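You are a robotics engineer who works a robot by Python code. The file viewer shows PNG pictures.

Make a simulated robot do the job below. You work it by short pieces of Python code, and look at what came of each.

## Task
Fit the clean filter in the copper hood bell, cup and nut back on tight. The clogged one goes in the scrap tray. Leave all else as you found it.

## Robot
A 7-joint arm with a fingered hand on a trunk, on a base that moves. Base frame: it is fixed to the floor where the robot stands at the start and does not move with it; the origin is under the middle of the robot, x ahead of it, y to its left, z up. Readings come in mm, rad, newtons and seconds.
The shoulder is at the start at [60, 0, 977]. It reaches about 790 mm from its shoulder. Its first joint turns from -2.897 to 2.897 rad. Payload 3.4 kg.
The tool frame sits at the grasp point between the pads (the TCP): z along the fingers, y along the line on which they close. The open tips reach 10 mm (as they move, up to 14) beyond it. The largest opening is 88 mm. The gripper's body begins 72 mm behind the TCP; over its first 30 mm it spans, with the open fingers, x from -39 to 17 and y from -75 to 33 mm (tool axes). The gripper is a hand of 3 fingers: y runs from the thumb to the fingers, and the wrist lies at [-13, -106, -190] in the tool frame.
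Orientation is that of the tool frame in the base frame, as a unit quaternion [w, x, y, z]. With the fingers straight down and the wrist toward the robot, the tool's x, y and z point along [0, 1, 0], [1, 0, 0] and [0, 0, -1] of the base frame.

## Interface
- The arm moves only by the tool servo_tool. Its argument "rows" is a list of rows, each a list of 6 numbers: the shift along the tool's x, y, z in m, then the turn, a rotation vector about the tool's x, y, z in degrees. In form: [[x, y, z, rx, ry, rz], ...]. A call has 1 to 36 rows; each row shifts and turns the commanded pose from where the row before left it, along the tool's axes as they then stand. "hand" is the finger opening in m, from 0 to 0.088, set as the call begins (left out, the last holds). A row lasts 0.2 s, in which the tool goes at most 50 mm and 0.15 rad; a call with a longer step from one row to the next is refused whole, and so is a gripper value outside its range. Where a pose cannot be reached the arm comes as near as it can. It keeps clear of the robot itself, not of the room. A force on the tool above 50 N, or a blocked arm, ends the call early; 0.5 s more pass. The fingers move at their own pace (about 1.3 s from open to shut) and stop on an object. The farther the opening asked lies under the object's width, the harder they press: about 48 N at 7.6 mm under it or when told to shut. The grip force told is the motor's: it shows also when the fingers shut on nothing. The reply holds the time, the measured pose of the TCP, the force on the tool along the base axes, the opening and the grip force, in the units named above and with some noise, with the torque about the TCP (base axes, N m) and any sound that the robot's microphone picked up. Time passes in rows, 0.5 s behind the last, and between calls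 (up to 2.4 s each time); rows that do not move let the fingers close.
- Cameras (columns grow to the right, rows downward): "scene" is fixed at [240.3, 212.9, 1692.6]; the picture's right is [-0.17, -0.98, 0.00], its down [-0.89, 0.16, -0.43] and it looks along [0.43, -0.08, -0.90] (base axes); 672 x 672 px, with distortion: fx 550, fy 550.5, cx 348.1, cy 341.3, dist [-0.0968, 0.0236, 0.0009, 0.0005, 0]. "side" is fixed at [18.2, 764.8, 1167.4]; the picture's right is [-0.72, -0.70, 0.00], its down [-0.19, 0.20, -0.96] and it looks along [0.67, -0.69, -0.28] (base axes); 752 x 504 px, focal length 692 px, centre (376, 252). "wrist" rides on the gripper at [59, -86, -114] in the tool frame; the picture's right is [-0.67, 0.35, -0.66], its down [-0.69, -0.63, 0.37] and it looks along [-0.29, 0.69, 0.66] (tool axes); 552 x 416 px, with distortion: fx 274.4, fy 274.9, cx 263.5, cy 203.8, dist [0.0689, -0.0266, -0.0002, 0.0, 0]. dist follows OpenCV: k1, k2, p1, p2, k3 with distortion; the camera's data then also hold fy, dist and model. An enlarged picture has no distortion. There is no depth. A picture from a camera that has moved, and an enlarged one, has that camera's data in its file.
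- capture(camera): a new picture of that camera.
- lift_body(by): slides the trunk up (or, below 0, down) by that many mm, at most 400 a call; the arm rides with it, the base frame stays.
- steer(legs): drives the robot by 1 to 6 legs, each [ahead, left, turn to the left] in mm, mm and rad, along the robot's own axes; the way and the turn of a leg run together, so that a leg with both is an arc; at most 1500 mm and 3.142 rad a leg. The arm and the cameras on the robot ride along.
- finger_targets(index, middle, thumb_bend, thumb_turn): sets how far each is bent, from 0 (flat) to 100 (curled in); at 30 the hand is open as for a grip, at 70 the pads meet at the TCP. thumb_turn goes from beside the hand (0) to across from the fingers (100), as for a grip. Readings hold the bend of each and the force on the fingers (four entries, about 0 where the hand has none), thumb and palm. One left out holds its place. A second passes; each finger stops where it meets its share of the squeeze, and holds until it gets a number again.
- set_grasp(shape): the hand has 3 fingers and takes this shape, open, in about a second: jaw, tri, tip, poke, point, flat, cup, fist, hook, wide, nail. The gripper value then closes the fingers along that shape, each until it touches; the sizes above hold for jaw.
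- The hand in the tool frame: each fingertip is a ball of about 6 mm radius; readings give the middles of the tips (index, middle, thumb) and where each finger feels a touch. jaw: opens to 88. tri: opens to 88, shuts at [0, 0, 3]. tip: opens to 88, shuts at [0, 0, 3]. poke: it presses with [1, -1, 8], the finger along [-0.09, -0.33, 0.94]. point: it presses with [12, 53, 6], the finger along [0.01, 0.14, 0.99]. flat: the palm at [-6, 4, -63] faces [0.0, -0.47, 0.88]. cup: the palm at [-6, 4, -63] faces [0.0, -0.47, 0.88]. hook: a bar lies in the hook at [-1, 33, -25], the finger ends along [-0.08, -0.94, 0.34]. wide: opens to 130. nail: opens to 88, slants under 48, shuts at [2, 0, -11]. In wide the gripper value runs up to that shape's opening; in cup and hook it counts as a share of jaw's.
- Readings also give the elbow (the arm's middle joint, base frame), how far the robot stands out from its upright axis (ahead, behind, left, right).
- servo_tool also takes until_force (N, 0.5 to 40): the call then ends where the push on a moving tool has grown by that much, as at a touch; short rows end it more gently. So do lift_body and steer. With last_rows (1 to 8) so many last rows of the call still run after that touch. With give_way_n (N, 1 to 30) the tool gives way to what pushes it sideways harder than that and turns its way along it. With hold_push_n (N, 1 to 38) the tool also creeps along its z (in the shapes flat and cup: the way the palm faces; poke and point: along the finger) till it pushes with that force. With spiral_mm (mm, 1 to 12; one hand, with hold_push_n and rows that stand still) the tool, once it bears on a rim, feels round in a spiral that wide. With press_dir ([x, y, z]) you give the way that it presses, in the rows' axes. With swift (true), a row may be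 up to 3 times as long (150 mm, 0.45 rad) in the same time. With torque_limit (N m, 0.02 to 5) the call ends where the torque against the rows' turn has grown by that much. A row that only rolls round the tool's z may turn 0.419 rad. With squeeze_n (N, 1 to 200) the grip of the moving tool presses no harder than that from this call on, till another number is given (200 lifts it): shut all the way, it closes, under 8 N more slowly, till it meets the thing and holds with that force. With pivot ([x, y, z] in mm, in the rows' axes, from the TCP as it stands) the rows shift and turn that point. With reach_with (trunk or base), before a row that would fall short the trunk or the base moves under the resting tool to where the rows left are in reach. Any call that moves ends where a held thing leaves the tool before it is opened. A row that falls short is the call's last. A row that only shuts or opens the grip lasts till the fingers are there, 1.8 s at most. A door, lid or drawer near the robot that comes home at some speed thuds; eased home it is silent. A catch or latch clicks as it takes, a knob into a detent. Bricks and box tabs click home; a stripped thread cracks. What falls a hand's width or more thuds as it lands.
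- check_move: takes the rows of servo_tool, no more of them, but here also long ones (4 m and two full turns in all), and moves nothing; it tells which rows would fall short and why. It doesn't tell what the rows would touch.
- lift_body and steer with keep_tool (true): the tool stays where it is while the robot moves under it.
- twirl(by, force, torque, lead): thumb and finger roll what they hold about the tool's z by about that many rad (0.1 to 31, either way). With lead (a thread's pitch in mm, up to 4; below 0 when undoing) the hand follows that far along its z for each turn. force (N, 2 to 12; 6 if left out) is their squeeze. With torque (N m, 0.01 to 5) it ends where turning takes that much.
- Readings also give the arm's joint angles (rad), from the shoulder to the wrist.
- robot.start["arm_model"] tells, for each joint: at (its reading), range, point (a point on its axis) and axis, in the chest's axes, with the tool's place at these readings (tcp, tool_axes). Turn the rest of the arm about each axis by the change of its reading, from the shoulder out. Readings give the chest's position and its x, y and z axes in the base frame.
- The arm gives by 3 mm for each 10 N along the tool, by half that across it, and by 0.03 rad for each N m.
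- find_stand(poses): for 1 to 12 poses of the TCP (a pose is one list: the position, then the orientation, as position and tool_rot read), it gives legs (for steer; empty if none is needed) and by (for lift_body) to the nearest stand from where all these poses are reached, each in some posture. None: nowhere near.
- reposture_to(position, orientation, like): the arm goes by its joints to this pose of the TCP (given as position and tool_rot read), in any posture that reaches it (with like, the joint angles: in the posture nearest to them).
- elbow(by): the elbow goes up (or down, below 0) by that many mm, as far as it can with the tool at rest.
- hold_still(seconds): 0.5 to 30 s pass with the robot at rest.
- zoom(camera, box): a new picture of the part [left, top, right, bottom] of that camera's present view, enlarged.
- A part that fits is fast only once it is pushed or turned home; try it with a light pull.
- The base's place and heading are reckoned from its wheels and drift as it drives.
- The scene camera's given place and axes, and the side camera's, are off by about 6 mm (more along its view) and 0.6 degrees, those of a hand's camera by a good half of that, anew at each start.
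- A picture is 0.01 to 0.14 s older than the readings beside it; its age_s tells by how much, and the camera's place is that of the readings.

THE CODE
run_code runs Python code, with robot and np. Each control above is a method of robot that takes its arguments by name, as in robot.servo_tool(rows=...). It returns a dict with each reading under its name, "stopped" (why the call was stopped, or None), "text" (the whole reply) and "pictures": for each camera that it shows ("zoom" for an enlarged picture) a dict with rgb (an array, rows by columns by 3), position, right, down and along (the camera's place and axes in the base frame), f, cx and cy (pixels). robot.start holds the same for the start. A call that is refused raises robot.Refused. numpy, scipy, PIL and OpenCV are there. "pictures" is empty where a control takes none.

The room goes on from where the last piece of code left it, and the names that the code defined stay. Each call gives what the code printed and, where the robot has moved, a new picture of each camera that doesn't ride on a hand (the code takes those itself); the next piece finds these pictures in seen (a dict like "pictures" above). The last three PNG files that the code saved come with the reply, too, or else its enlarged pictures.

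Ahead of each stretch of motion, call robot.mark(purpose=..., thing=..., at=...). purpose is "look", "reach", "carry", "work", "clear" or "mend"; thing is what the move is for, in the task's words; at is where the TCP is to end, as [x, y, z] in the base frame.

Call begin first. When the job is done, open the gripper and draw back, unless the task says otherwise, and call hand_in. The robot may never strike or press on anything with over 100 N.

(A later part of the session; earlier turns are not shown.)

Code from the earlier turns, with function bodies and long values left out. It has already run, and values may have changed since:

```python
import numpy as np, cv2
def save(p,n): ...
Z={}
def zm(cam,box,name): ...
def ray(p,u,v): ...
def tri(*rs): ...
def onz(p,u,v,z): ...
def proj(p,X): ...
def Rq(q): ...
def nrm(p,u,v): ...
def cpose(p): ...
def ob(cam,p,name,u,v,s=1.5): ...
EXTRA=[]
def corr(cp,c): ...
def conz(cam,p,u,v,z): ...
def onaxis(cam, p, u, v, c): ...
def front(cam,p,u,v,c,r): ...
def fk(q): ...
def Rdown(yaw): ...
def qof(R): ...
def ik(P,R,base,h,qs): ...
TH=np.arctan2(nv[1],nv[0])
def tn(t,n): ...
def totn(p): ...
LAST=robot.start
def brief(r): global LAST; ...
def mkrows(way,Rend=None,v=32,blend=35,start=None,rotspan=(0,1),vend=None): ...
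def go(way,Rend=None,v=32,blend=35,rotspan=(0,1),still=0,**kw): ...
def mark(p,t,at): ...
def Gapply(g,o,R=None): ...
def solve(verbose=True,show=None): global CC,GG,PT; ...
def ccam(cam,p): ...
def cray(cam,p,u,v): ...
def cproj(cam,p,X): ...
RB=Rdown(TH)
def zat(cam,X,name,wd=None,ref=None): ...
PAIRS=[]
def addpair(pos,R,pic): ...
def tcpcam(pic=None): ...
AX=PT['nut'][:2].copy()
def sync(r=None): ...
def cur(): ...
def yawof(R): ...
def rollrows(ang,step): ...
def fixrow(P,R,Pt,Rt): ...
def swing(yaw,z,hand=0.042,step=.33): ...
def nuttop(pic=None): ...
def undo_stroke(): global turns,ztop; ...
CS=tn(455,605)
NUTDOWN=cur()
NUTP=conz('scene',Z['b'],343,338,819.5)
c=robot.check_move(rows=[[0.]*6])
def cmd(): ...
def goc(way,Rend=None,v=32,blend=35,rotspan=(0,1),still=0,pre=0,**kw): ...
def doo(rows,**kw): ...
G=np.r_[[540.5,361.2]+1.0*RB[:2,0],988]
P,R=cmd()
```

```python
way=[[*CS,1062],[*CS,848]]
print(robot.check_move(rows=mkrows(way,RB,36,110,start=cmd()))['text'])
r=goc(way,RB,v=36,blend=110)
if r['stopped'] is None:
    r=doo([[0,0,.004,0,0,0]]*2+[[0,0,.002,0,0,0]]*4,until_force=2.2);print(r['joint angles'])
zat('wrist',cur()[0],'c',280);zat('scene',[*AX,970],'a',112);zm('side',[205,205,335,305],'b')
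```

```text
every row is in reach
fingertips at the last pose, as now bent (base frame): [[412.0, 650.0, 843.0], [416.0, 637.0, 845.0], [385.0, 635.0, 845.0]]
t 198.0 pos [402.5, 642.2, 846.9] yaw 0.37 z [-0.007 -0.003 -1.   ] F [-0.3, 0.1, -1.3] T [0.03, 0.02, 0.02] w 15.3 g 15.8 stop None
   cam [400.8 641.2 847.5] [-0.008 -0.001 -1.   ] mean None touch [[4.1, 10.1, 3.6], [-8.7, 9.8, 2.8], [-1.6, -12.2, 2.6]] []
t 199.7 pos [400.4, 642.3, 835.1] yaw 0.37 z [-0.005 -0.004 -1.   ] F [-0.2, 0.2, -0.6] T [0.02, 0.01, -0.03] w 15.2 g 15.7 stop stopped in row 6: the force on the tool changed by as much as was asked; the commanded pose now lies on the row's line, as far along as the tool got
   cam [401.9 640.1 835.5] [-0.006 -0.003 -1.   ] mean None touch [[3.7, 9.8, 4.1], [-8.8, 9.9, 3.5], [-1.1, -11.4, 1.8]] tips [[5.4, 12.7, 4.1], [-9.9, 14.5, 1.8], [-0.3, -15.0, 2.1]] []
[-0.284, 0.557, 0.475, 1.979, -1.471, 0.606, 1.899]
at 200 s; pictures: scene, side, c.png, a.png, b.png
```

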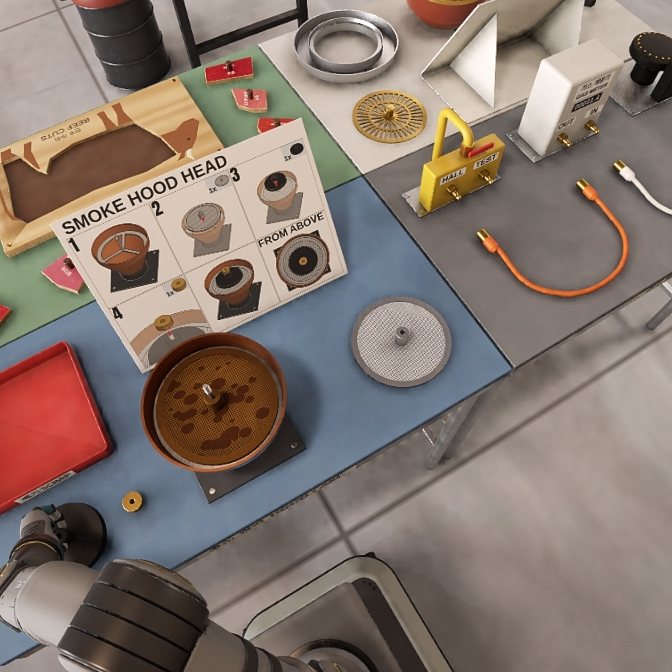

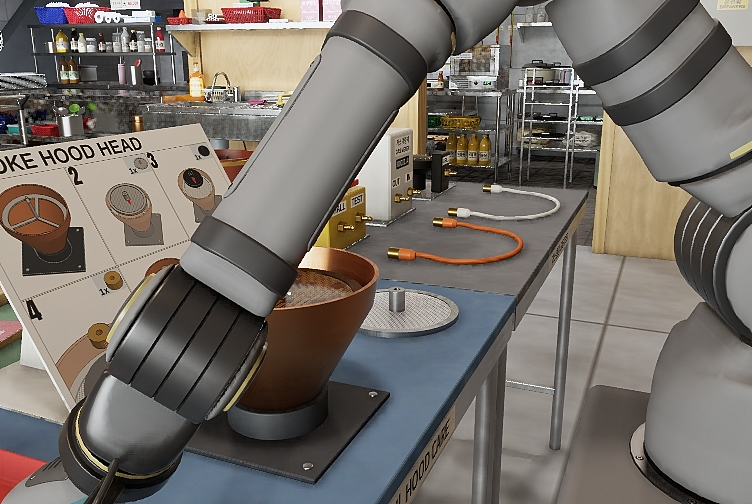

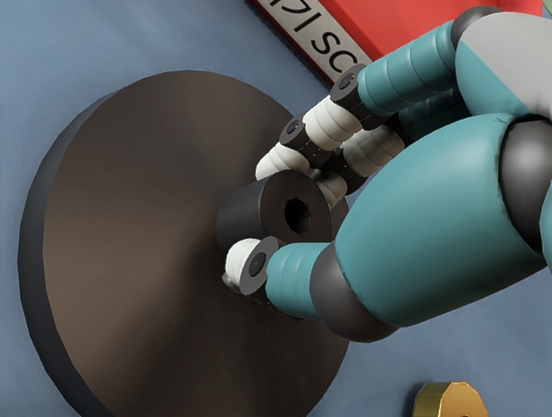

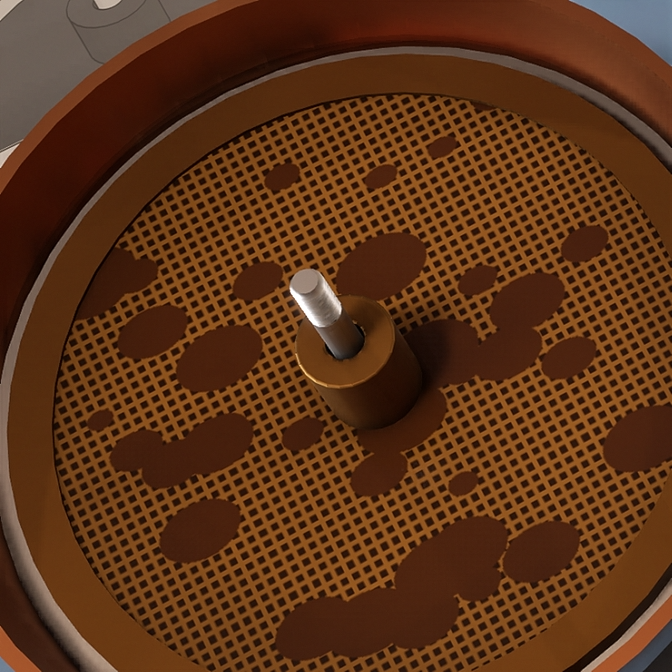

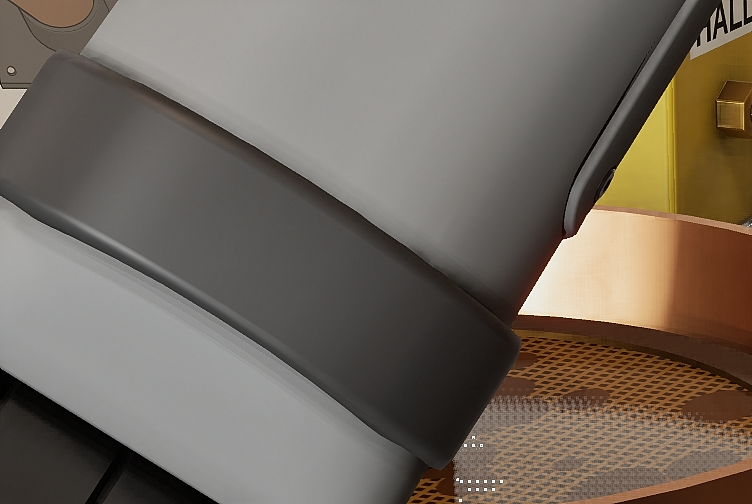

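```python
CUPDOWN=cur();CUPDOWNCMD=cmd()
print(onaxis('scene',Z['a'],345,343,AX),onaxis('scene',Z['a'],306,281,AX),conz('scene',Z['a'],345,343,968.5),conz('scene',Z['a'],306,281,1008))
STUDS=Z['a']
G=np.r_[AX+[-.3,0]+1.0*RB[:2,0],962.5]
mark('reach','clogged filter',G)
P,R=cmd()
r=goc([[*P[:2],1045],[*G[:2],1045],[*G[:2],1000]],RB,v=38,blend=75,pre=1,hand=0.044)
zat('wrist',[*AX,985],'c',180);zat('side',[*AX,985],'a',130);zat('scene',[*CS,835],'b',112)
```

```text
(0.4, 966.8) (0.2, 1007.4) [540.8 361.2 968.5] [ 541.5  360.9 1008. ]
t 205.2 pos [538.1, 361.4, 1000.5] yaw 0.36 z [ 0.005 -0.003 -1.   ] F [-0.7, 0.4, 0.1] T [0.0, 0.0, 0.01] w 42.7 g 0.1 stop None
   cam [ 538.4  361.3 1001.5] [ 0.005 -0.005 -1.   ] mean None touch None []
at 205 s; pictures: scene, side, c.png, a.png, b.png
```

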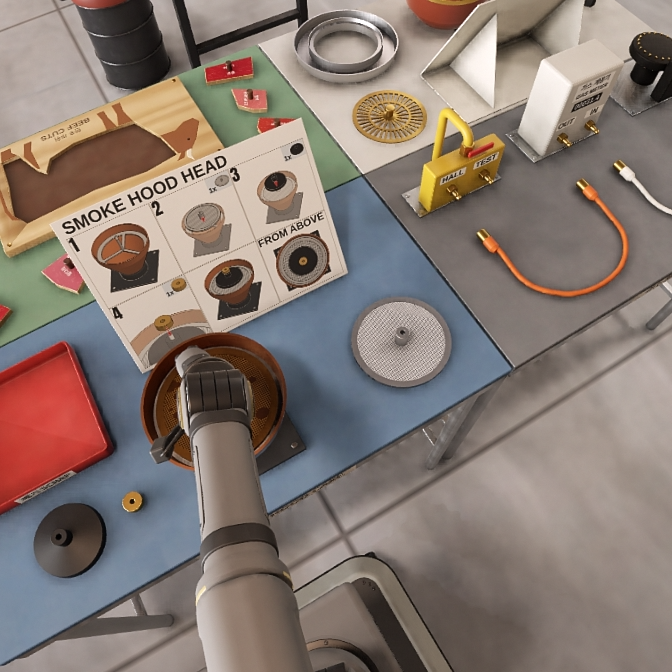

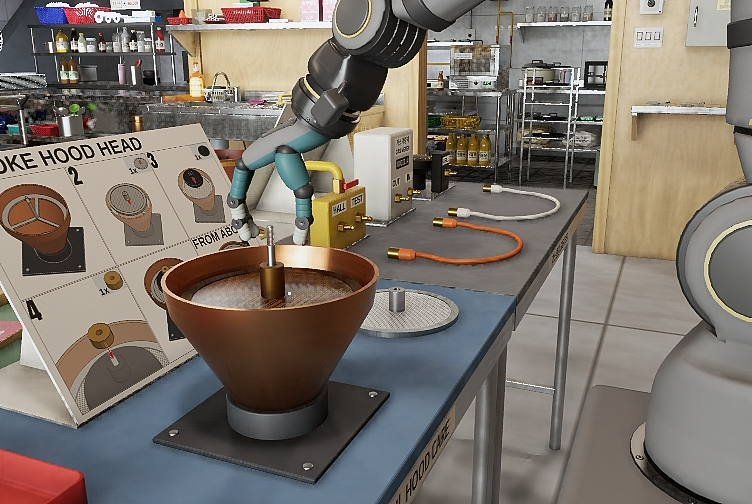

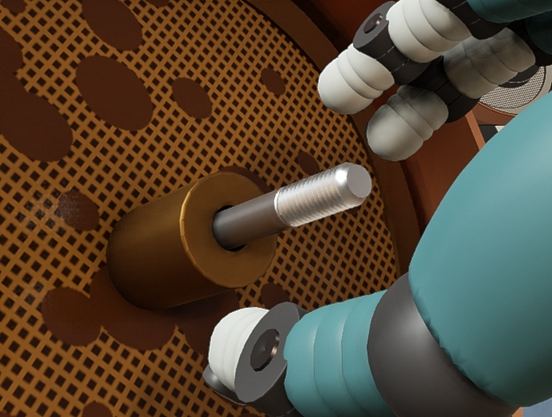

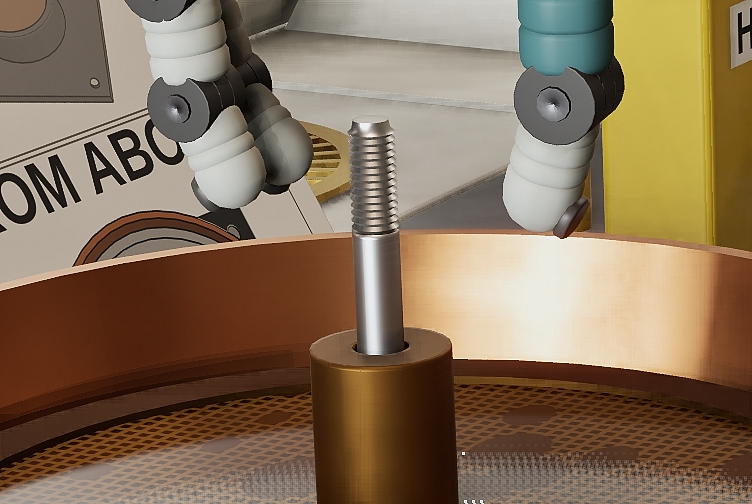

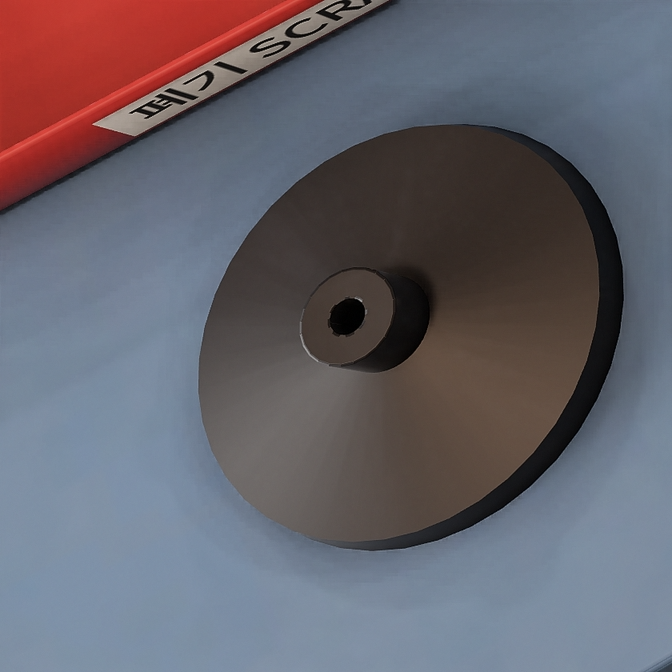

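```python
CUPZ=Z['b']
ob('wrist',Z['c'],'stud',359,182,1.5);ob('side',Z['a'],'stud',370,122,1.5);ob('scene',STUDS,'stud',306,281,1.5)
PT['stud']=np.r_[AX,1008];EXTRA.append(lambda P:(P['stud']-P['nut'])[:2]/.3)
ob('wrist',Z['c'],'oldhub',228,226,3);ob('side',Z['a'],'oldhub',381,347,2);ob('scene',STUDS,'oldhub',345,343,2);PT['oldhub']=np.r_[AX,967]
solve(show=['stud','oldhub','nut','hub'])
OH=PT['oldhub'];G=np.r_[OH[:2]+1.0*RB[:2,0]+.8*RB[:2,1],OH[2]-6.5]
mark('reach','clogged filter',G)
r=goc([G],RB,v=14)
r=doo([[0.]*6]*3,hand=0,squeeze_n=20)
FGRIP=cur();FGRIPCMD=cmd();zat('wrist',[*AX,985],'c',180);zat('side',[*AX,985],'a',130);FG_W=Z['c'];FG_S=Z['a']
```

```text
G [-0.8347 -0.852  -0.0046]
scene [-0.07 -0.53 -0.18] [-1.3 -8.3 -2. ]
side [0.2  0.14 0.2 ] [ 3.4 -0.2  0.8]
wrist [0.23 0.15 0.03] [-0.5 -4.1 -2.3]
hub [656.1  49.7 838. ] [1.3 1.4 1.2] [('sc', [0.4, -0.3]), ('si', [-0.3, 0.3]), ('wr', [-0.4, -0.4]), ('wr', [0.1, 0.3])]
nut [ 541.8  361.1 1012.6] [0.4 0.4 0.6] [('sc', [0.1, -0.5]), ('si', [-0.2, 0.3]), ('wr', [-0.2, -0.0]), ('wr', [0.3, 0.0])]
oldhub [541.2 361.6 968.6] [0.6 0.5 0.7] [('wr', [0.3, 0.6]), ('si', [0.1, 0.2]), ('sc', [-0.6, -0.2])]
stud [ 541.9  361.1 1007.8] [0.5 0.4 0.6] [('wr', [-0.4, -0.1]), ('si', [0.4, -0.2]), ('sc', [-0.0, -0.1])]
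t 206.6 pos [542.7, 362.1, 963.4] yaw 0.37 z [ 0.001 -0.003 -1.   ] F [-0.4, 0.5, 0.1] T [0.01, 0.0, 0.01] w 42.7 g 0.2 stop None
   cam [541.1 362.  962.8] [ 0.002 -0.005 -1.   ] mean None touch None []
t 208.6 pos [540.9, 363.5, 962.9] yaw 0.37 z [ 0.003 -0.002 -1.   ] F [-1.1, 1.8, 0.3] T [0.0, 0.01, -0.01] w 13.0 g 13.8 stop None
   cam [541.4 363.3 961.9] [ 0.003 -0.002 -1.   ] mean [0.13, 0.49, -0.01] touch [[2.9, 8.8, 5.0], [-7.7, 7.9, 3.9], [-0.7, -12.9, 1.9]] tips [[4.8, 12.6, 3.8], [-8.8, 11.7, 3.6], [-0.2, -17.4, 2.7]] []
at 209 s; pictures: scene, side, c.png, a.png
```

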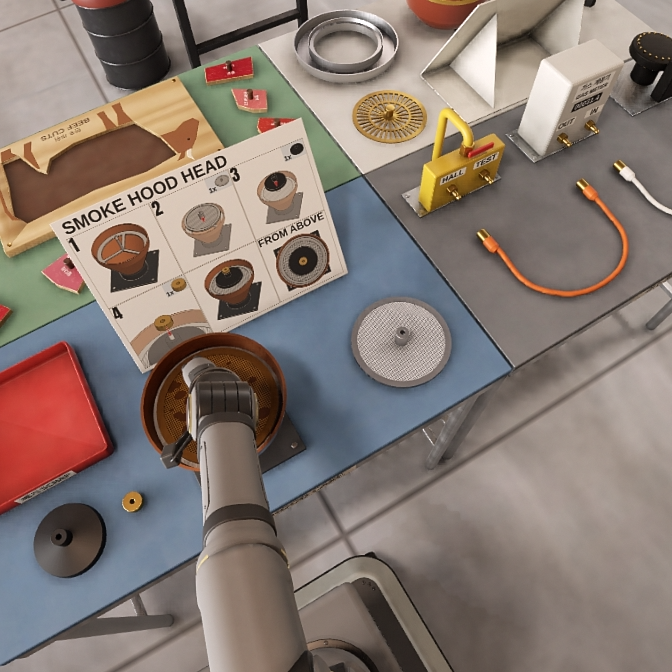

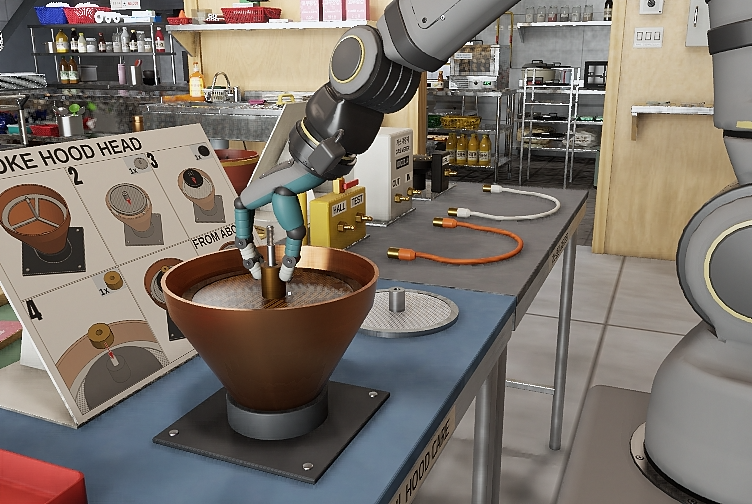

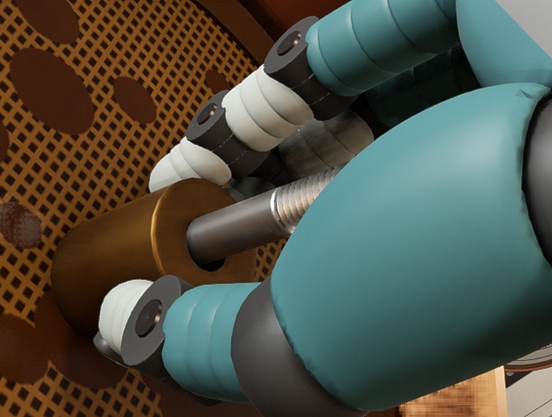

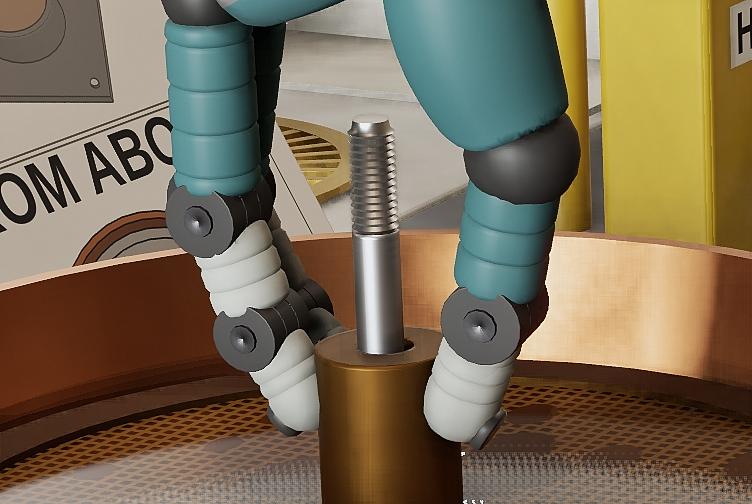

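```python
for uv in [(232,79),(368,410),(0,185),(0,590)]: print('tray',totn(conz('scene',Z['f'],*uv,834)))
TS=tn(446,817)
mark('carry','clogged filter',[*TS,837])
P,R=cmd()
r=goc([[P[0],P[1],1055]],R,v=9,until_force=10)
zat('side',[*AX,1020],'a',220);zat('wrist',cur()[0],'c',140);FH_W=Z['c'];FH_S=Z['a'];FH=cur()
way=[[*tn(350,745),1050],[*TS,930],[*TS,885]];RT=Rdown(TH+.38)
print(robot.check_move(rows=mkrows(way,RT,34,70,start=cmd()))['text'])
```

```text
tray [335.5 929.3]
tray [335.3 708.3]
tray [465.1 932.3]
tray [522.2 715.8]
t 213.2 pos [543.1, 362.9, 1054.1] yaw 0.37 z [ 0.003 -0.002 -1.   ] F [0.8, 0.1, -2.2] T [0.03, -0.05, -0.04] w 11.8 g 19.7 stop None
   cam [ 541.2  362.6 1054. ] [ 0.004 -0.003 -1.   ] mean None touch [[3.6, 7.6, 4.6], [-8.3, 7.6, 3.9], [-0.2, -11.8, 2.2]] []
every row is in reach
fingertips at the last pose, as now bent (base frame): [[603.0, 722.0, 882.0], [614.0, 712.0, 883.0], [587.0, 701.0, 883.0]]
at 213 s; pictures: scene, side, a.png, c.png
```

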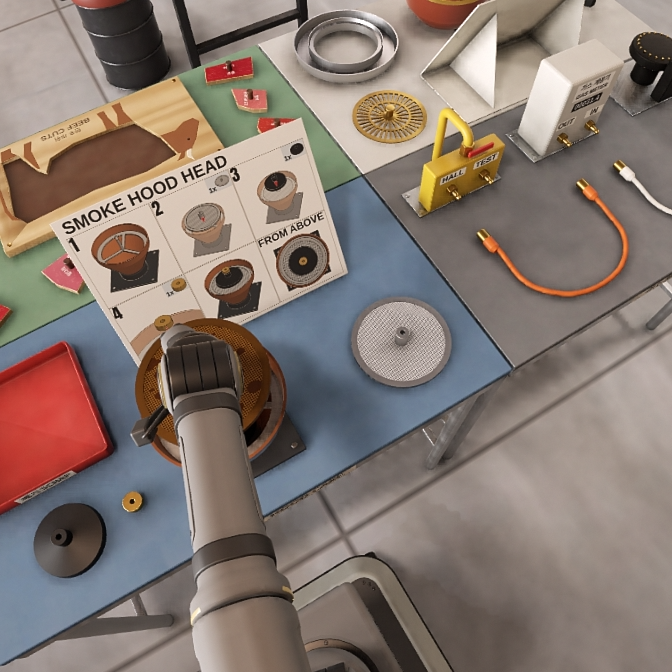

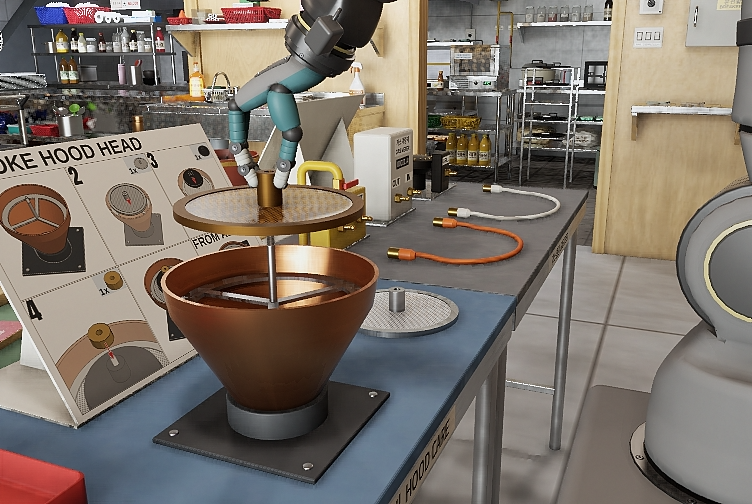

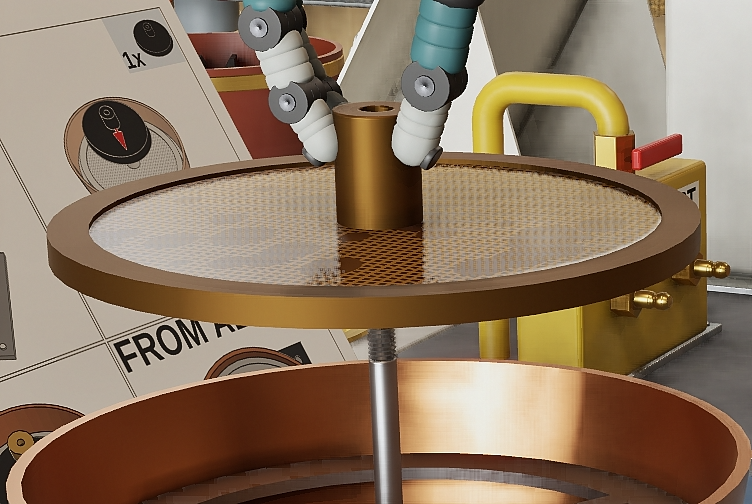

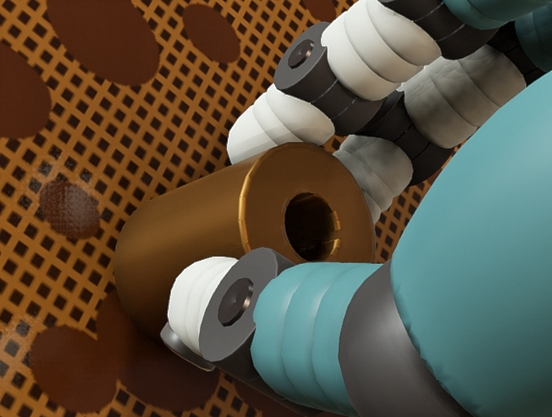

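```python
print(onaxis('side',FH_S,378,108,AX), tri(cray('side',FH_S,378,108),cray('wrist',FH_W,311,226)))
TS=tn(446,820)
way=[[*tn(350,745),1050],[*TS,930],[*TS,880]]
r=goc(way,RT,v=34,blend=70)
save(robot.capture(camera='wrist')['pictures']['wrist'],'w.png');zm('scene',[0,330,180,510],'a')
print(r['joint angles'],robot.check_move(rows=[[0,0,.045,0,0,0]])['text'])
```

```text
(1.8, 1061.0) (array([ 539.2,  360.2, 1061. ]), [0.52, 0.52])
t 217.6 pos [603.1, 711.2, 879.8] yaw 0.753 z [-0.006  0.007 -1.   ] F [0.4, 0.2, -1.5] T [0.05, 0.03, 0.01] w 12.2 g 19.7 stop None
   cam [603.5 709.9 879.8] [-0.005  0.007 -1.   ] mean None touch [[3.0, 6.9, 2.2], [-8.6, 9.3, 2.5], [-0.8, -11.5, 2.5]] []
[-0.262, 1.035, 0.216, 0.901, -0.251, 0.576, 0.099] every row is in reach
fingertips at the last pose, as now bent (base frame): [[607.0, 722.0, 833.0], [618.0, 713.0, 833.0], [591.0, 702.0, 834.0]]
at 218 s; pictures: scene, side, w.png, a.png
```

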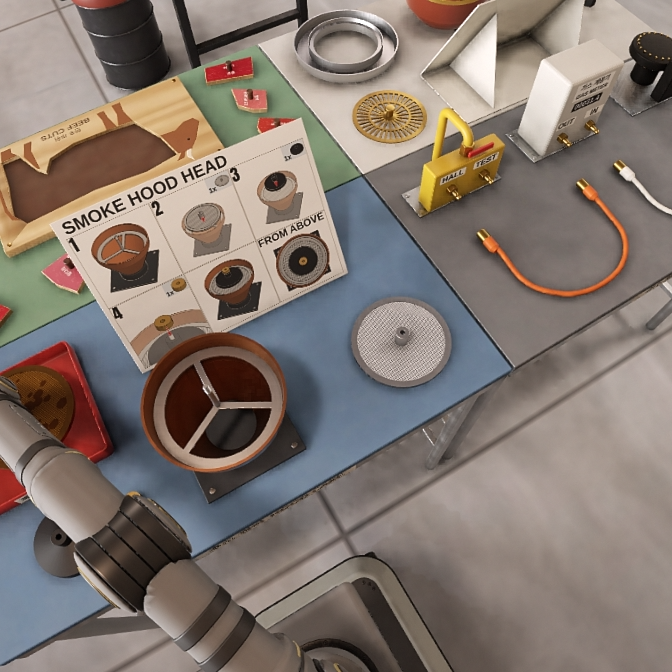

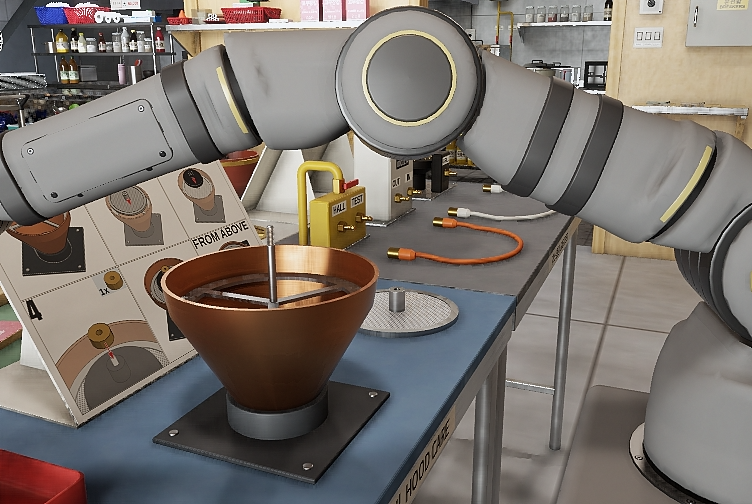

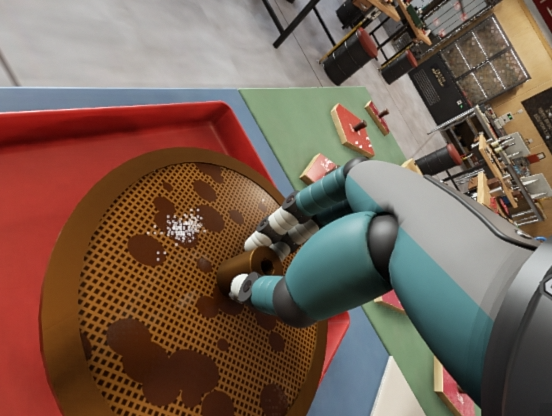

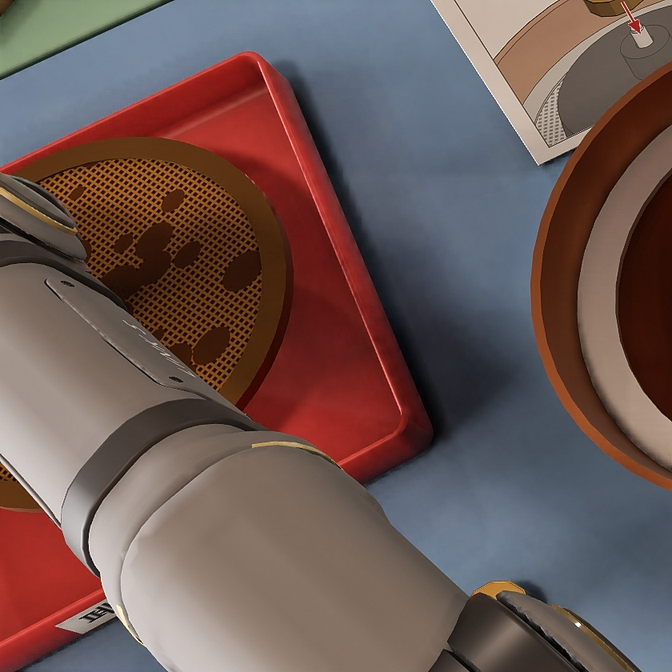

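```python
r=doo([[0,0,.005,0,0,0]]*8+[[0,0,.002,0,0,0]]*6,until_force=3)
save(robot.capture(camera='wrist')['pictures']['wrist'],'w.png');zm('scene',[0,330,180,510],'a')
```

```text
t 220.8 pos [602.5, 711.9, 837.3] yaw 0.753 z [-0.006  0.007 -1.   ] F [0.7, 1.2, -0.2] T [-0.01, -0.02, -0.01] w 12.2 g 20.0 stop stopped in row 13: the force on the tool changed by as much as was asked; the commanded pose now lies on the row's line, as far along as the tool got
   cam [601.4 711.  837.1] [-0.004  0.006 -1.   ] mean None touch [[3.1, 7.2, 2.8], [-8.8, 9.1, 3.0], [-1.3, -11.9, 1.9]] tips [[3.9, 9.4, 2.6], [-9.7, 12.1, 3.1], [-2.4, -16.5, 2.1]] []
at 221 s; pictures: scene, side, w.png, a.png
```

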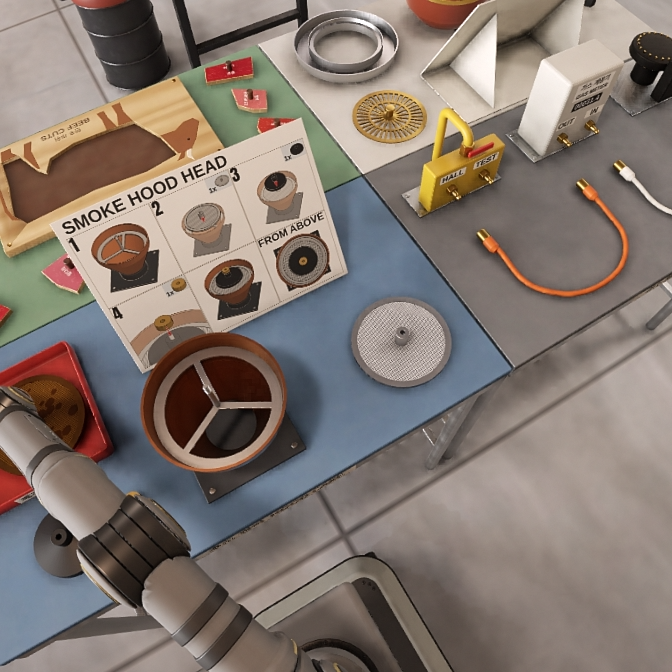

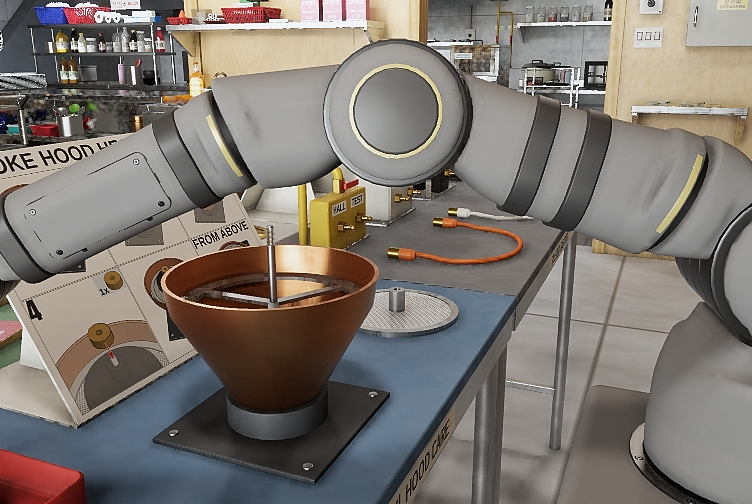

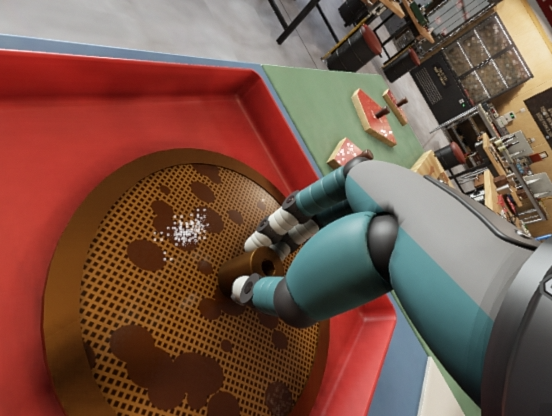

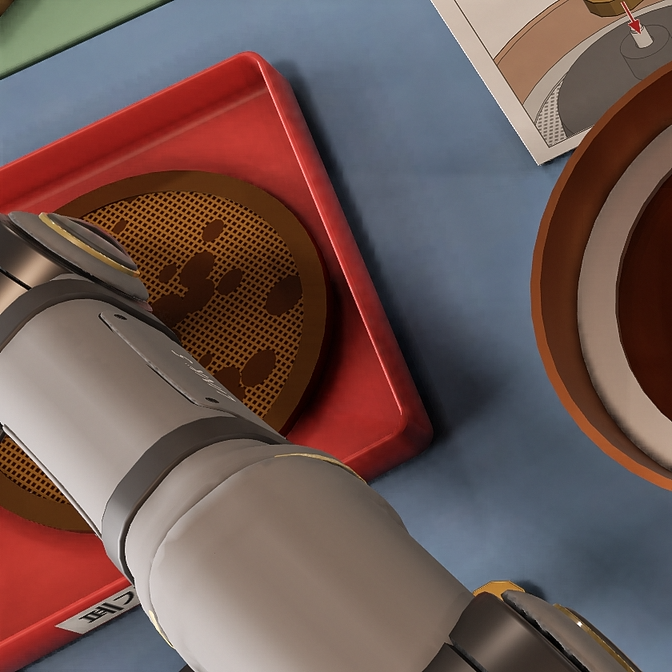

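```python
H=PT['hub'].copy();G=np.r_[H[:2]+1.0*RB[:2,0]+1.0*RB[:2,1],H[2]-6.5]
mark('reach','clean filter',G)
P,R=cmd()
way=[[*P[:2],915],[*tn(330,725),1055],[*tn(-60,632),1055],[*G[:2],960],[*G[:2],862]]
rows=mkrows(way,RB,42,70,start=cmd(),rotspan=(0.04,.75));print(len(rows),max(np.linalg.norm(r[:3]) for r in rows))
print(robot.check_move(rows=rows)['text'])
r=goc(way,RB,v=42,blend=70,rotspan=(0.04,.75),pre=1,hand=0.044)
zat('wrist',H,'c',140);zm('side',[345,230,475,340],'a');zm('scene',[0,330,180,510],'b');print(cproj('wrist',Z['c'],H),r['joint angles'])
```

```text
24 0.042317974008632124
every row is in reach
fingertips at the last pose, as now bent (base frame): [[662.0, 57.0, 859.0], [670.0, 45.0, 859.0], [641.0, 43.0, 860.0]]
t 228.3 pos [654.4, 50.4, 861.2] yaw 0.363 z [ 0.002 -0.001 -1.   ] F [0.2, -0.3, 0.2] T [0.02, 0.0, -0.01] w 43.6 g 0.0 stop None
   cam [656.9  50.9 861.9] [ 0.001 -0.003 -1.   ] mean None touch None []
[277.71969896 214.24117359] [0.932, 0.855, 0.021, 1.269, 0.756, 0.74, -1.414]
at 228 s; pictures: scene, side, c.png, a.png, b.png
```

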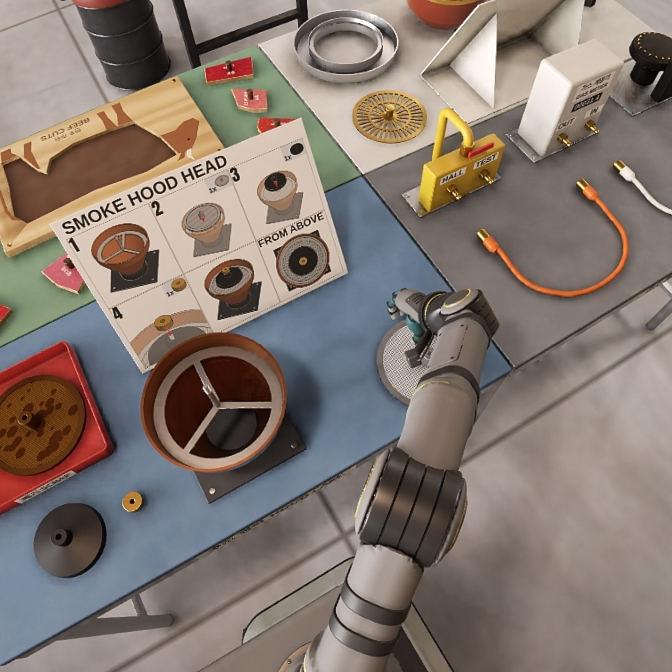

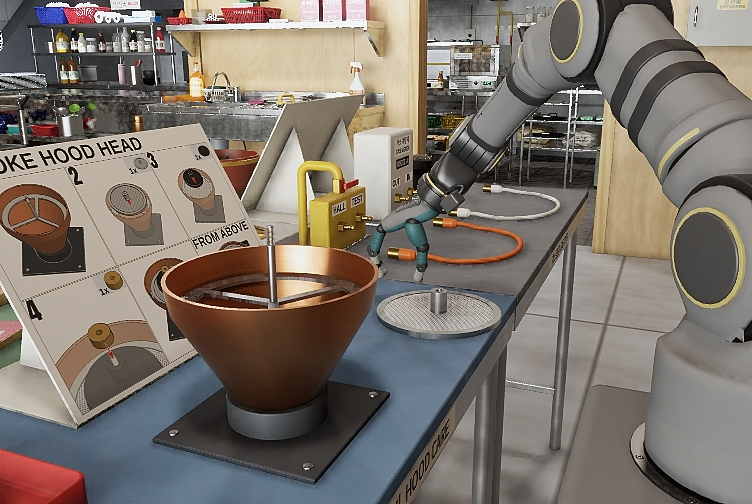

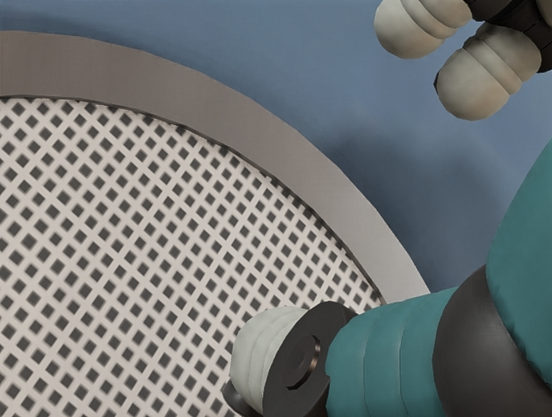

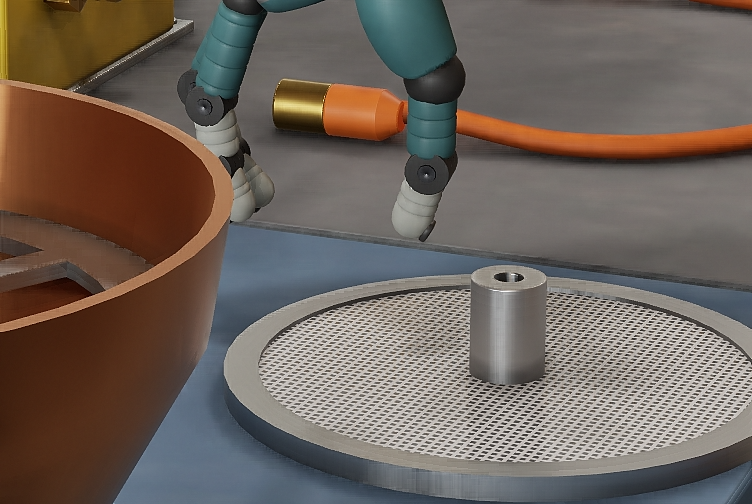

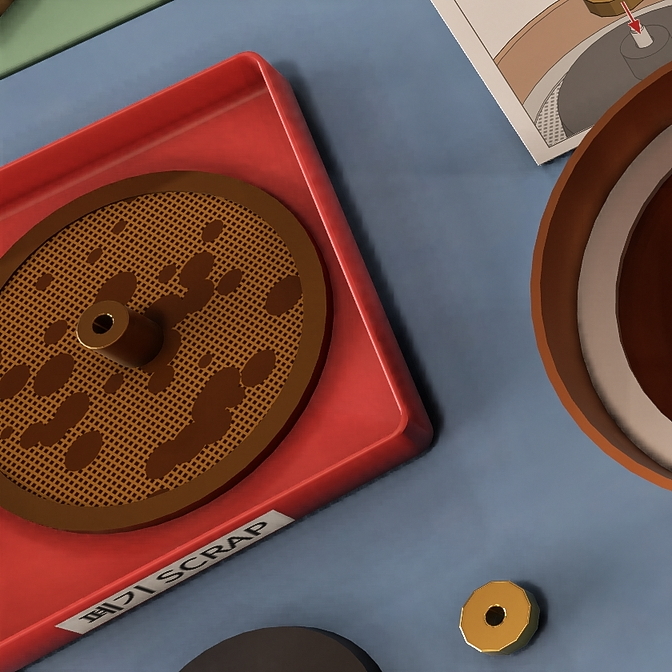

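```python
print(LAST['text'])
H2=conz('side',Z['a'],509,277,838);print(H2,totn(H2))
W4=robot.capture(camera='wrist')['pictures']['wrist'];save(W4,'w.png');print(cproj('wrist',W4,H2))
zat('wrist',H2,'c',140);zm('side',[380,265,510,352],'a')
```

```text
t: 228.3
position: [654.4, 50.4, 861.2]
tool_rot: [0.001, 0.568, 0.823, 0.0]
wrist_force: [0.2, -0.3, 0.2]
wrist_torque: [0.02, 0.0, -0.01]
gripper_width: 43.6
grasp_force: 0.0
shape: jaw
bend: [50.0, 50.0, 51.0, 100.0]
finger forces: [0.0, 0.0, 0.0, 0.0, 0.1, 0.1]
fingertips: [[5.7, 27.6, 4.4], [-9.6, 27.4, 2.9], [-0.9, -29.3, 1.9]]
joint angles: [0.932, 0.855, 0.021, 1.269, 0.756, 0.74, -1.414]
elbow: [321.2, 148.1, 1185.0]
joints allow a turn about the tool's z of: [2.269, -0.698]
trunk travel left (down, up): [-514.0, 76.0]
robot x, y, heading: [77.9, 239.5, 0.375]
stands out: [526.0, 275.0, 274.0, 445.0]
chest position: [76.6, 239.0, 1038.7]
chest axes: [[0.9316, 0.3636, 0.0003], [-0.3636, 0.9316, 0.0002], [-0.0002, -0.0003, 1.0]]
[607.7  11.9 838. ] [-207.8  571.2]
[203.25040675 398.44879376]
at 228 s; pictures: w.png, c.png, a.png
```

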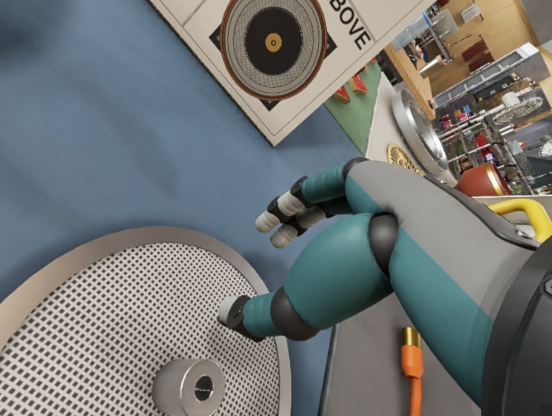

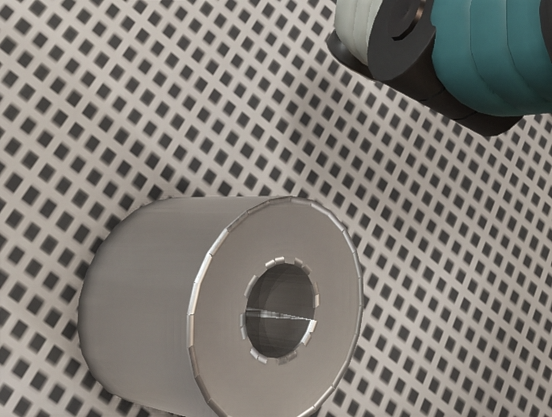

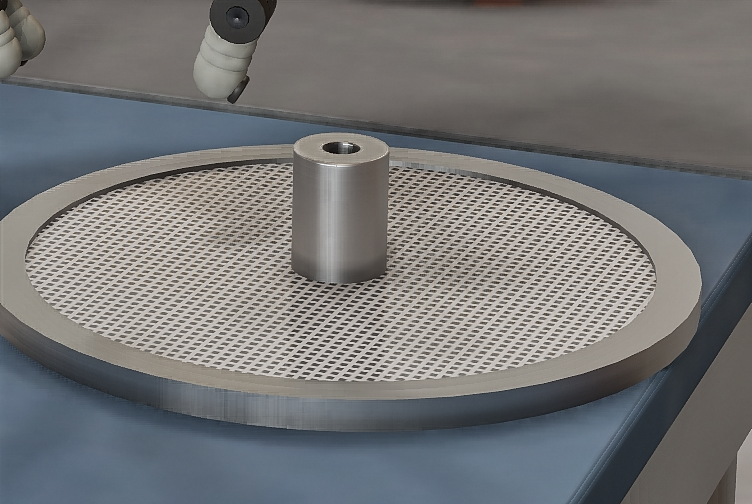

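```python
H2,e=tri(cray('wrist',Z['c'],280,311),cray('side',Z['a'],341,148));print(H2,e,conz('wrist',Z['c'],280,311,838))
G=np.r_[H2[:2]+1.0*RB[:2,0]+1.0*RB[:2,1],831.5]
mark('reach','clean filter',G)
r=goc([[*G[:2],861],G],RB,v=20,blend=10)
zat('wrist',H2,'c',140);zm('side',[380,255,510,342],'a');print(cproj('wrist',Z['c'],H2))
```

```text
[608.5  14.  838.4] [1.73, 1.73] [610.   14.8 838. ]
t 230.0 pos [608.0, 15.2, 832.4] yaw 0.37 z [-0.004 -0.002 -1.   ] F [-0.4, 0.7, -1.0] T [-0.02, 0.03, -0.01] w 43.6 g 0.0 stop None
   cam [607.8  15.1 830.9] [-0.005 -0.001 -1.   ] mean None touch None []
[277.01583438 214.37666611]
at 230 s; pictures: scene, side, c.png, a.png
```

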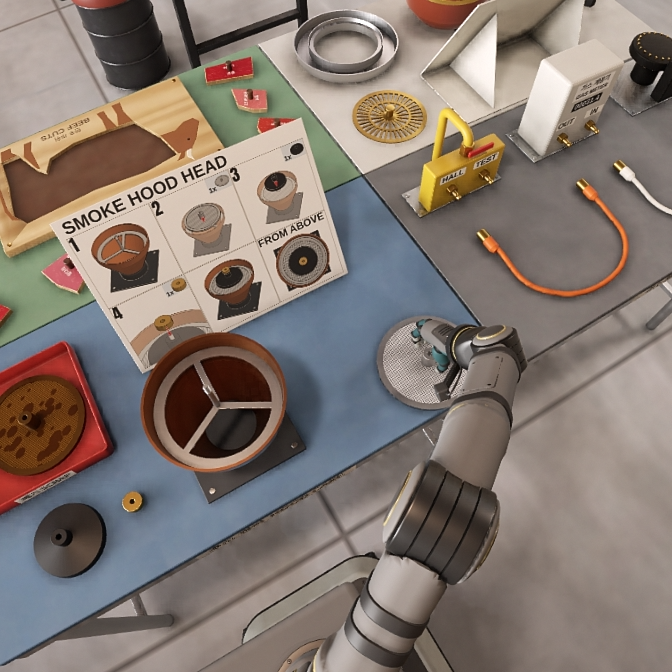

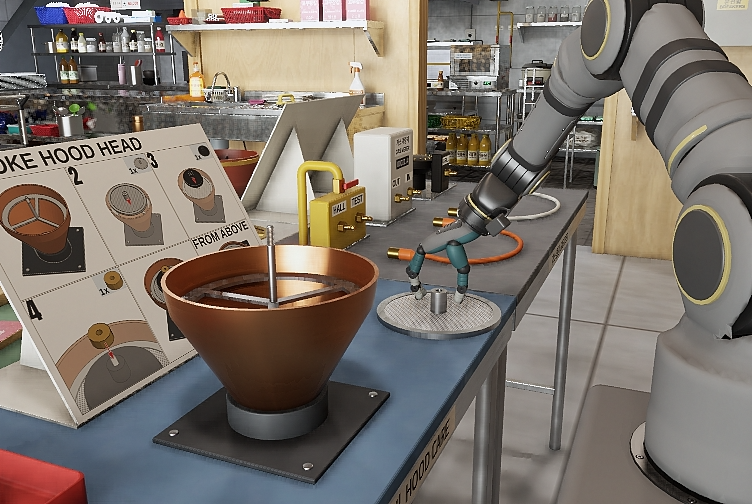

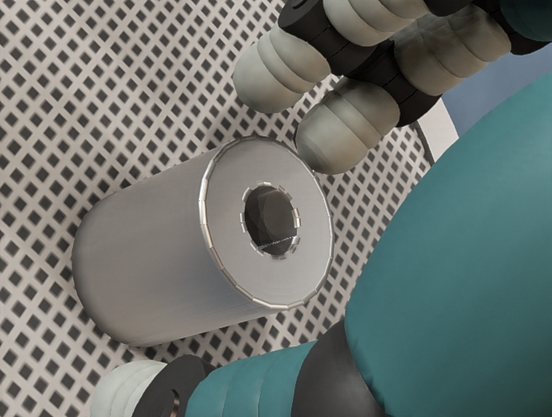

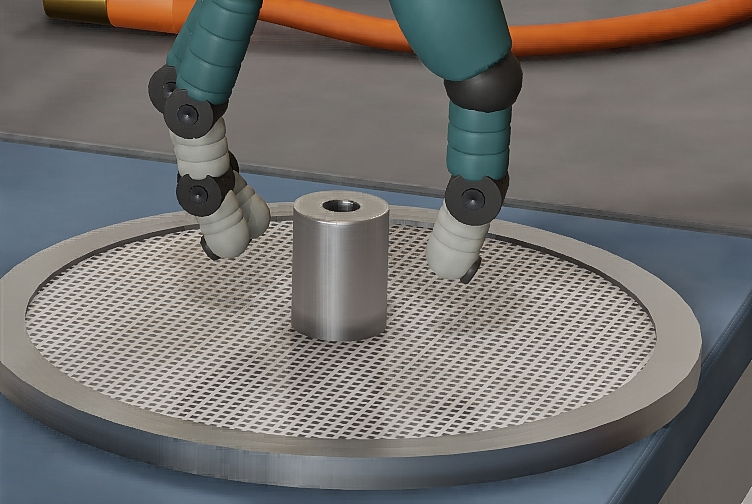

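```python
r=doo([[0.]*6]*3,hand=0,squeeze_n=20)
AX=np.array([541.8,361.1])
if r['grasp_force']>8 and r['gripper_width']>8:
    G=np.r_[AX+1.4*RB[:2,0]+1.6*RB[:2,1],1050]
    mark('carry','clean filter',[*G[:2],962])
    P,R=cmd()
    r=goc([[*P[:2],1064],[*G[:2]-[-4,10],1060],G],RB,v=32,blend=75)
    zat('wrist',cur()[0],'c',140);zat('side',[*AX,1030],'a',220);zat('side',[*AX,1030],'b',126)
```

```text
t 232.2 pos [608.0, 15.3, 832.5] yaw 0.371 z [-0.004  0.001 -1.   ] F [-0.6, 0.4, -0.1] T [0.04, -0.06, 0.04] w 12.7 g 16.6 stop None
   cam [607.7  15.2 831. ] [-0.004 -0.001 -1.   ] mean [-0.18, 0.09, 0.06] touch [[4.6, 10.0, 4.0], [-8.6, 7.4, 3.1], [-0.5, -12.9, 2.6]] tips [[5.0, 11.5, 3.5], [-10.2, 10.9, 2.6], [-0.2, -15.5, 3.0]] []
t 237.2 pos [544.0, 362.6, 1051.7] yaw 0.368 z [ 0.001  0.004 -1.   ] F [0.0, -0.3, -1.1] T [0.01, -0.02, 0.0] w 11.5 g 20.2 stop None
   cam [ 545.   361.9 1053.3] [-0.002  0.005 -1.   ] mean None touch [[3.6, 9.9, 4.1], [-6.4, 7.9, 3.4], [1.2, -11.4, 2.9]] []
at 237 s; pictures: scene, side, c.png, a.png, b.png
```

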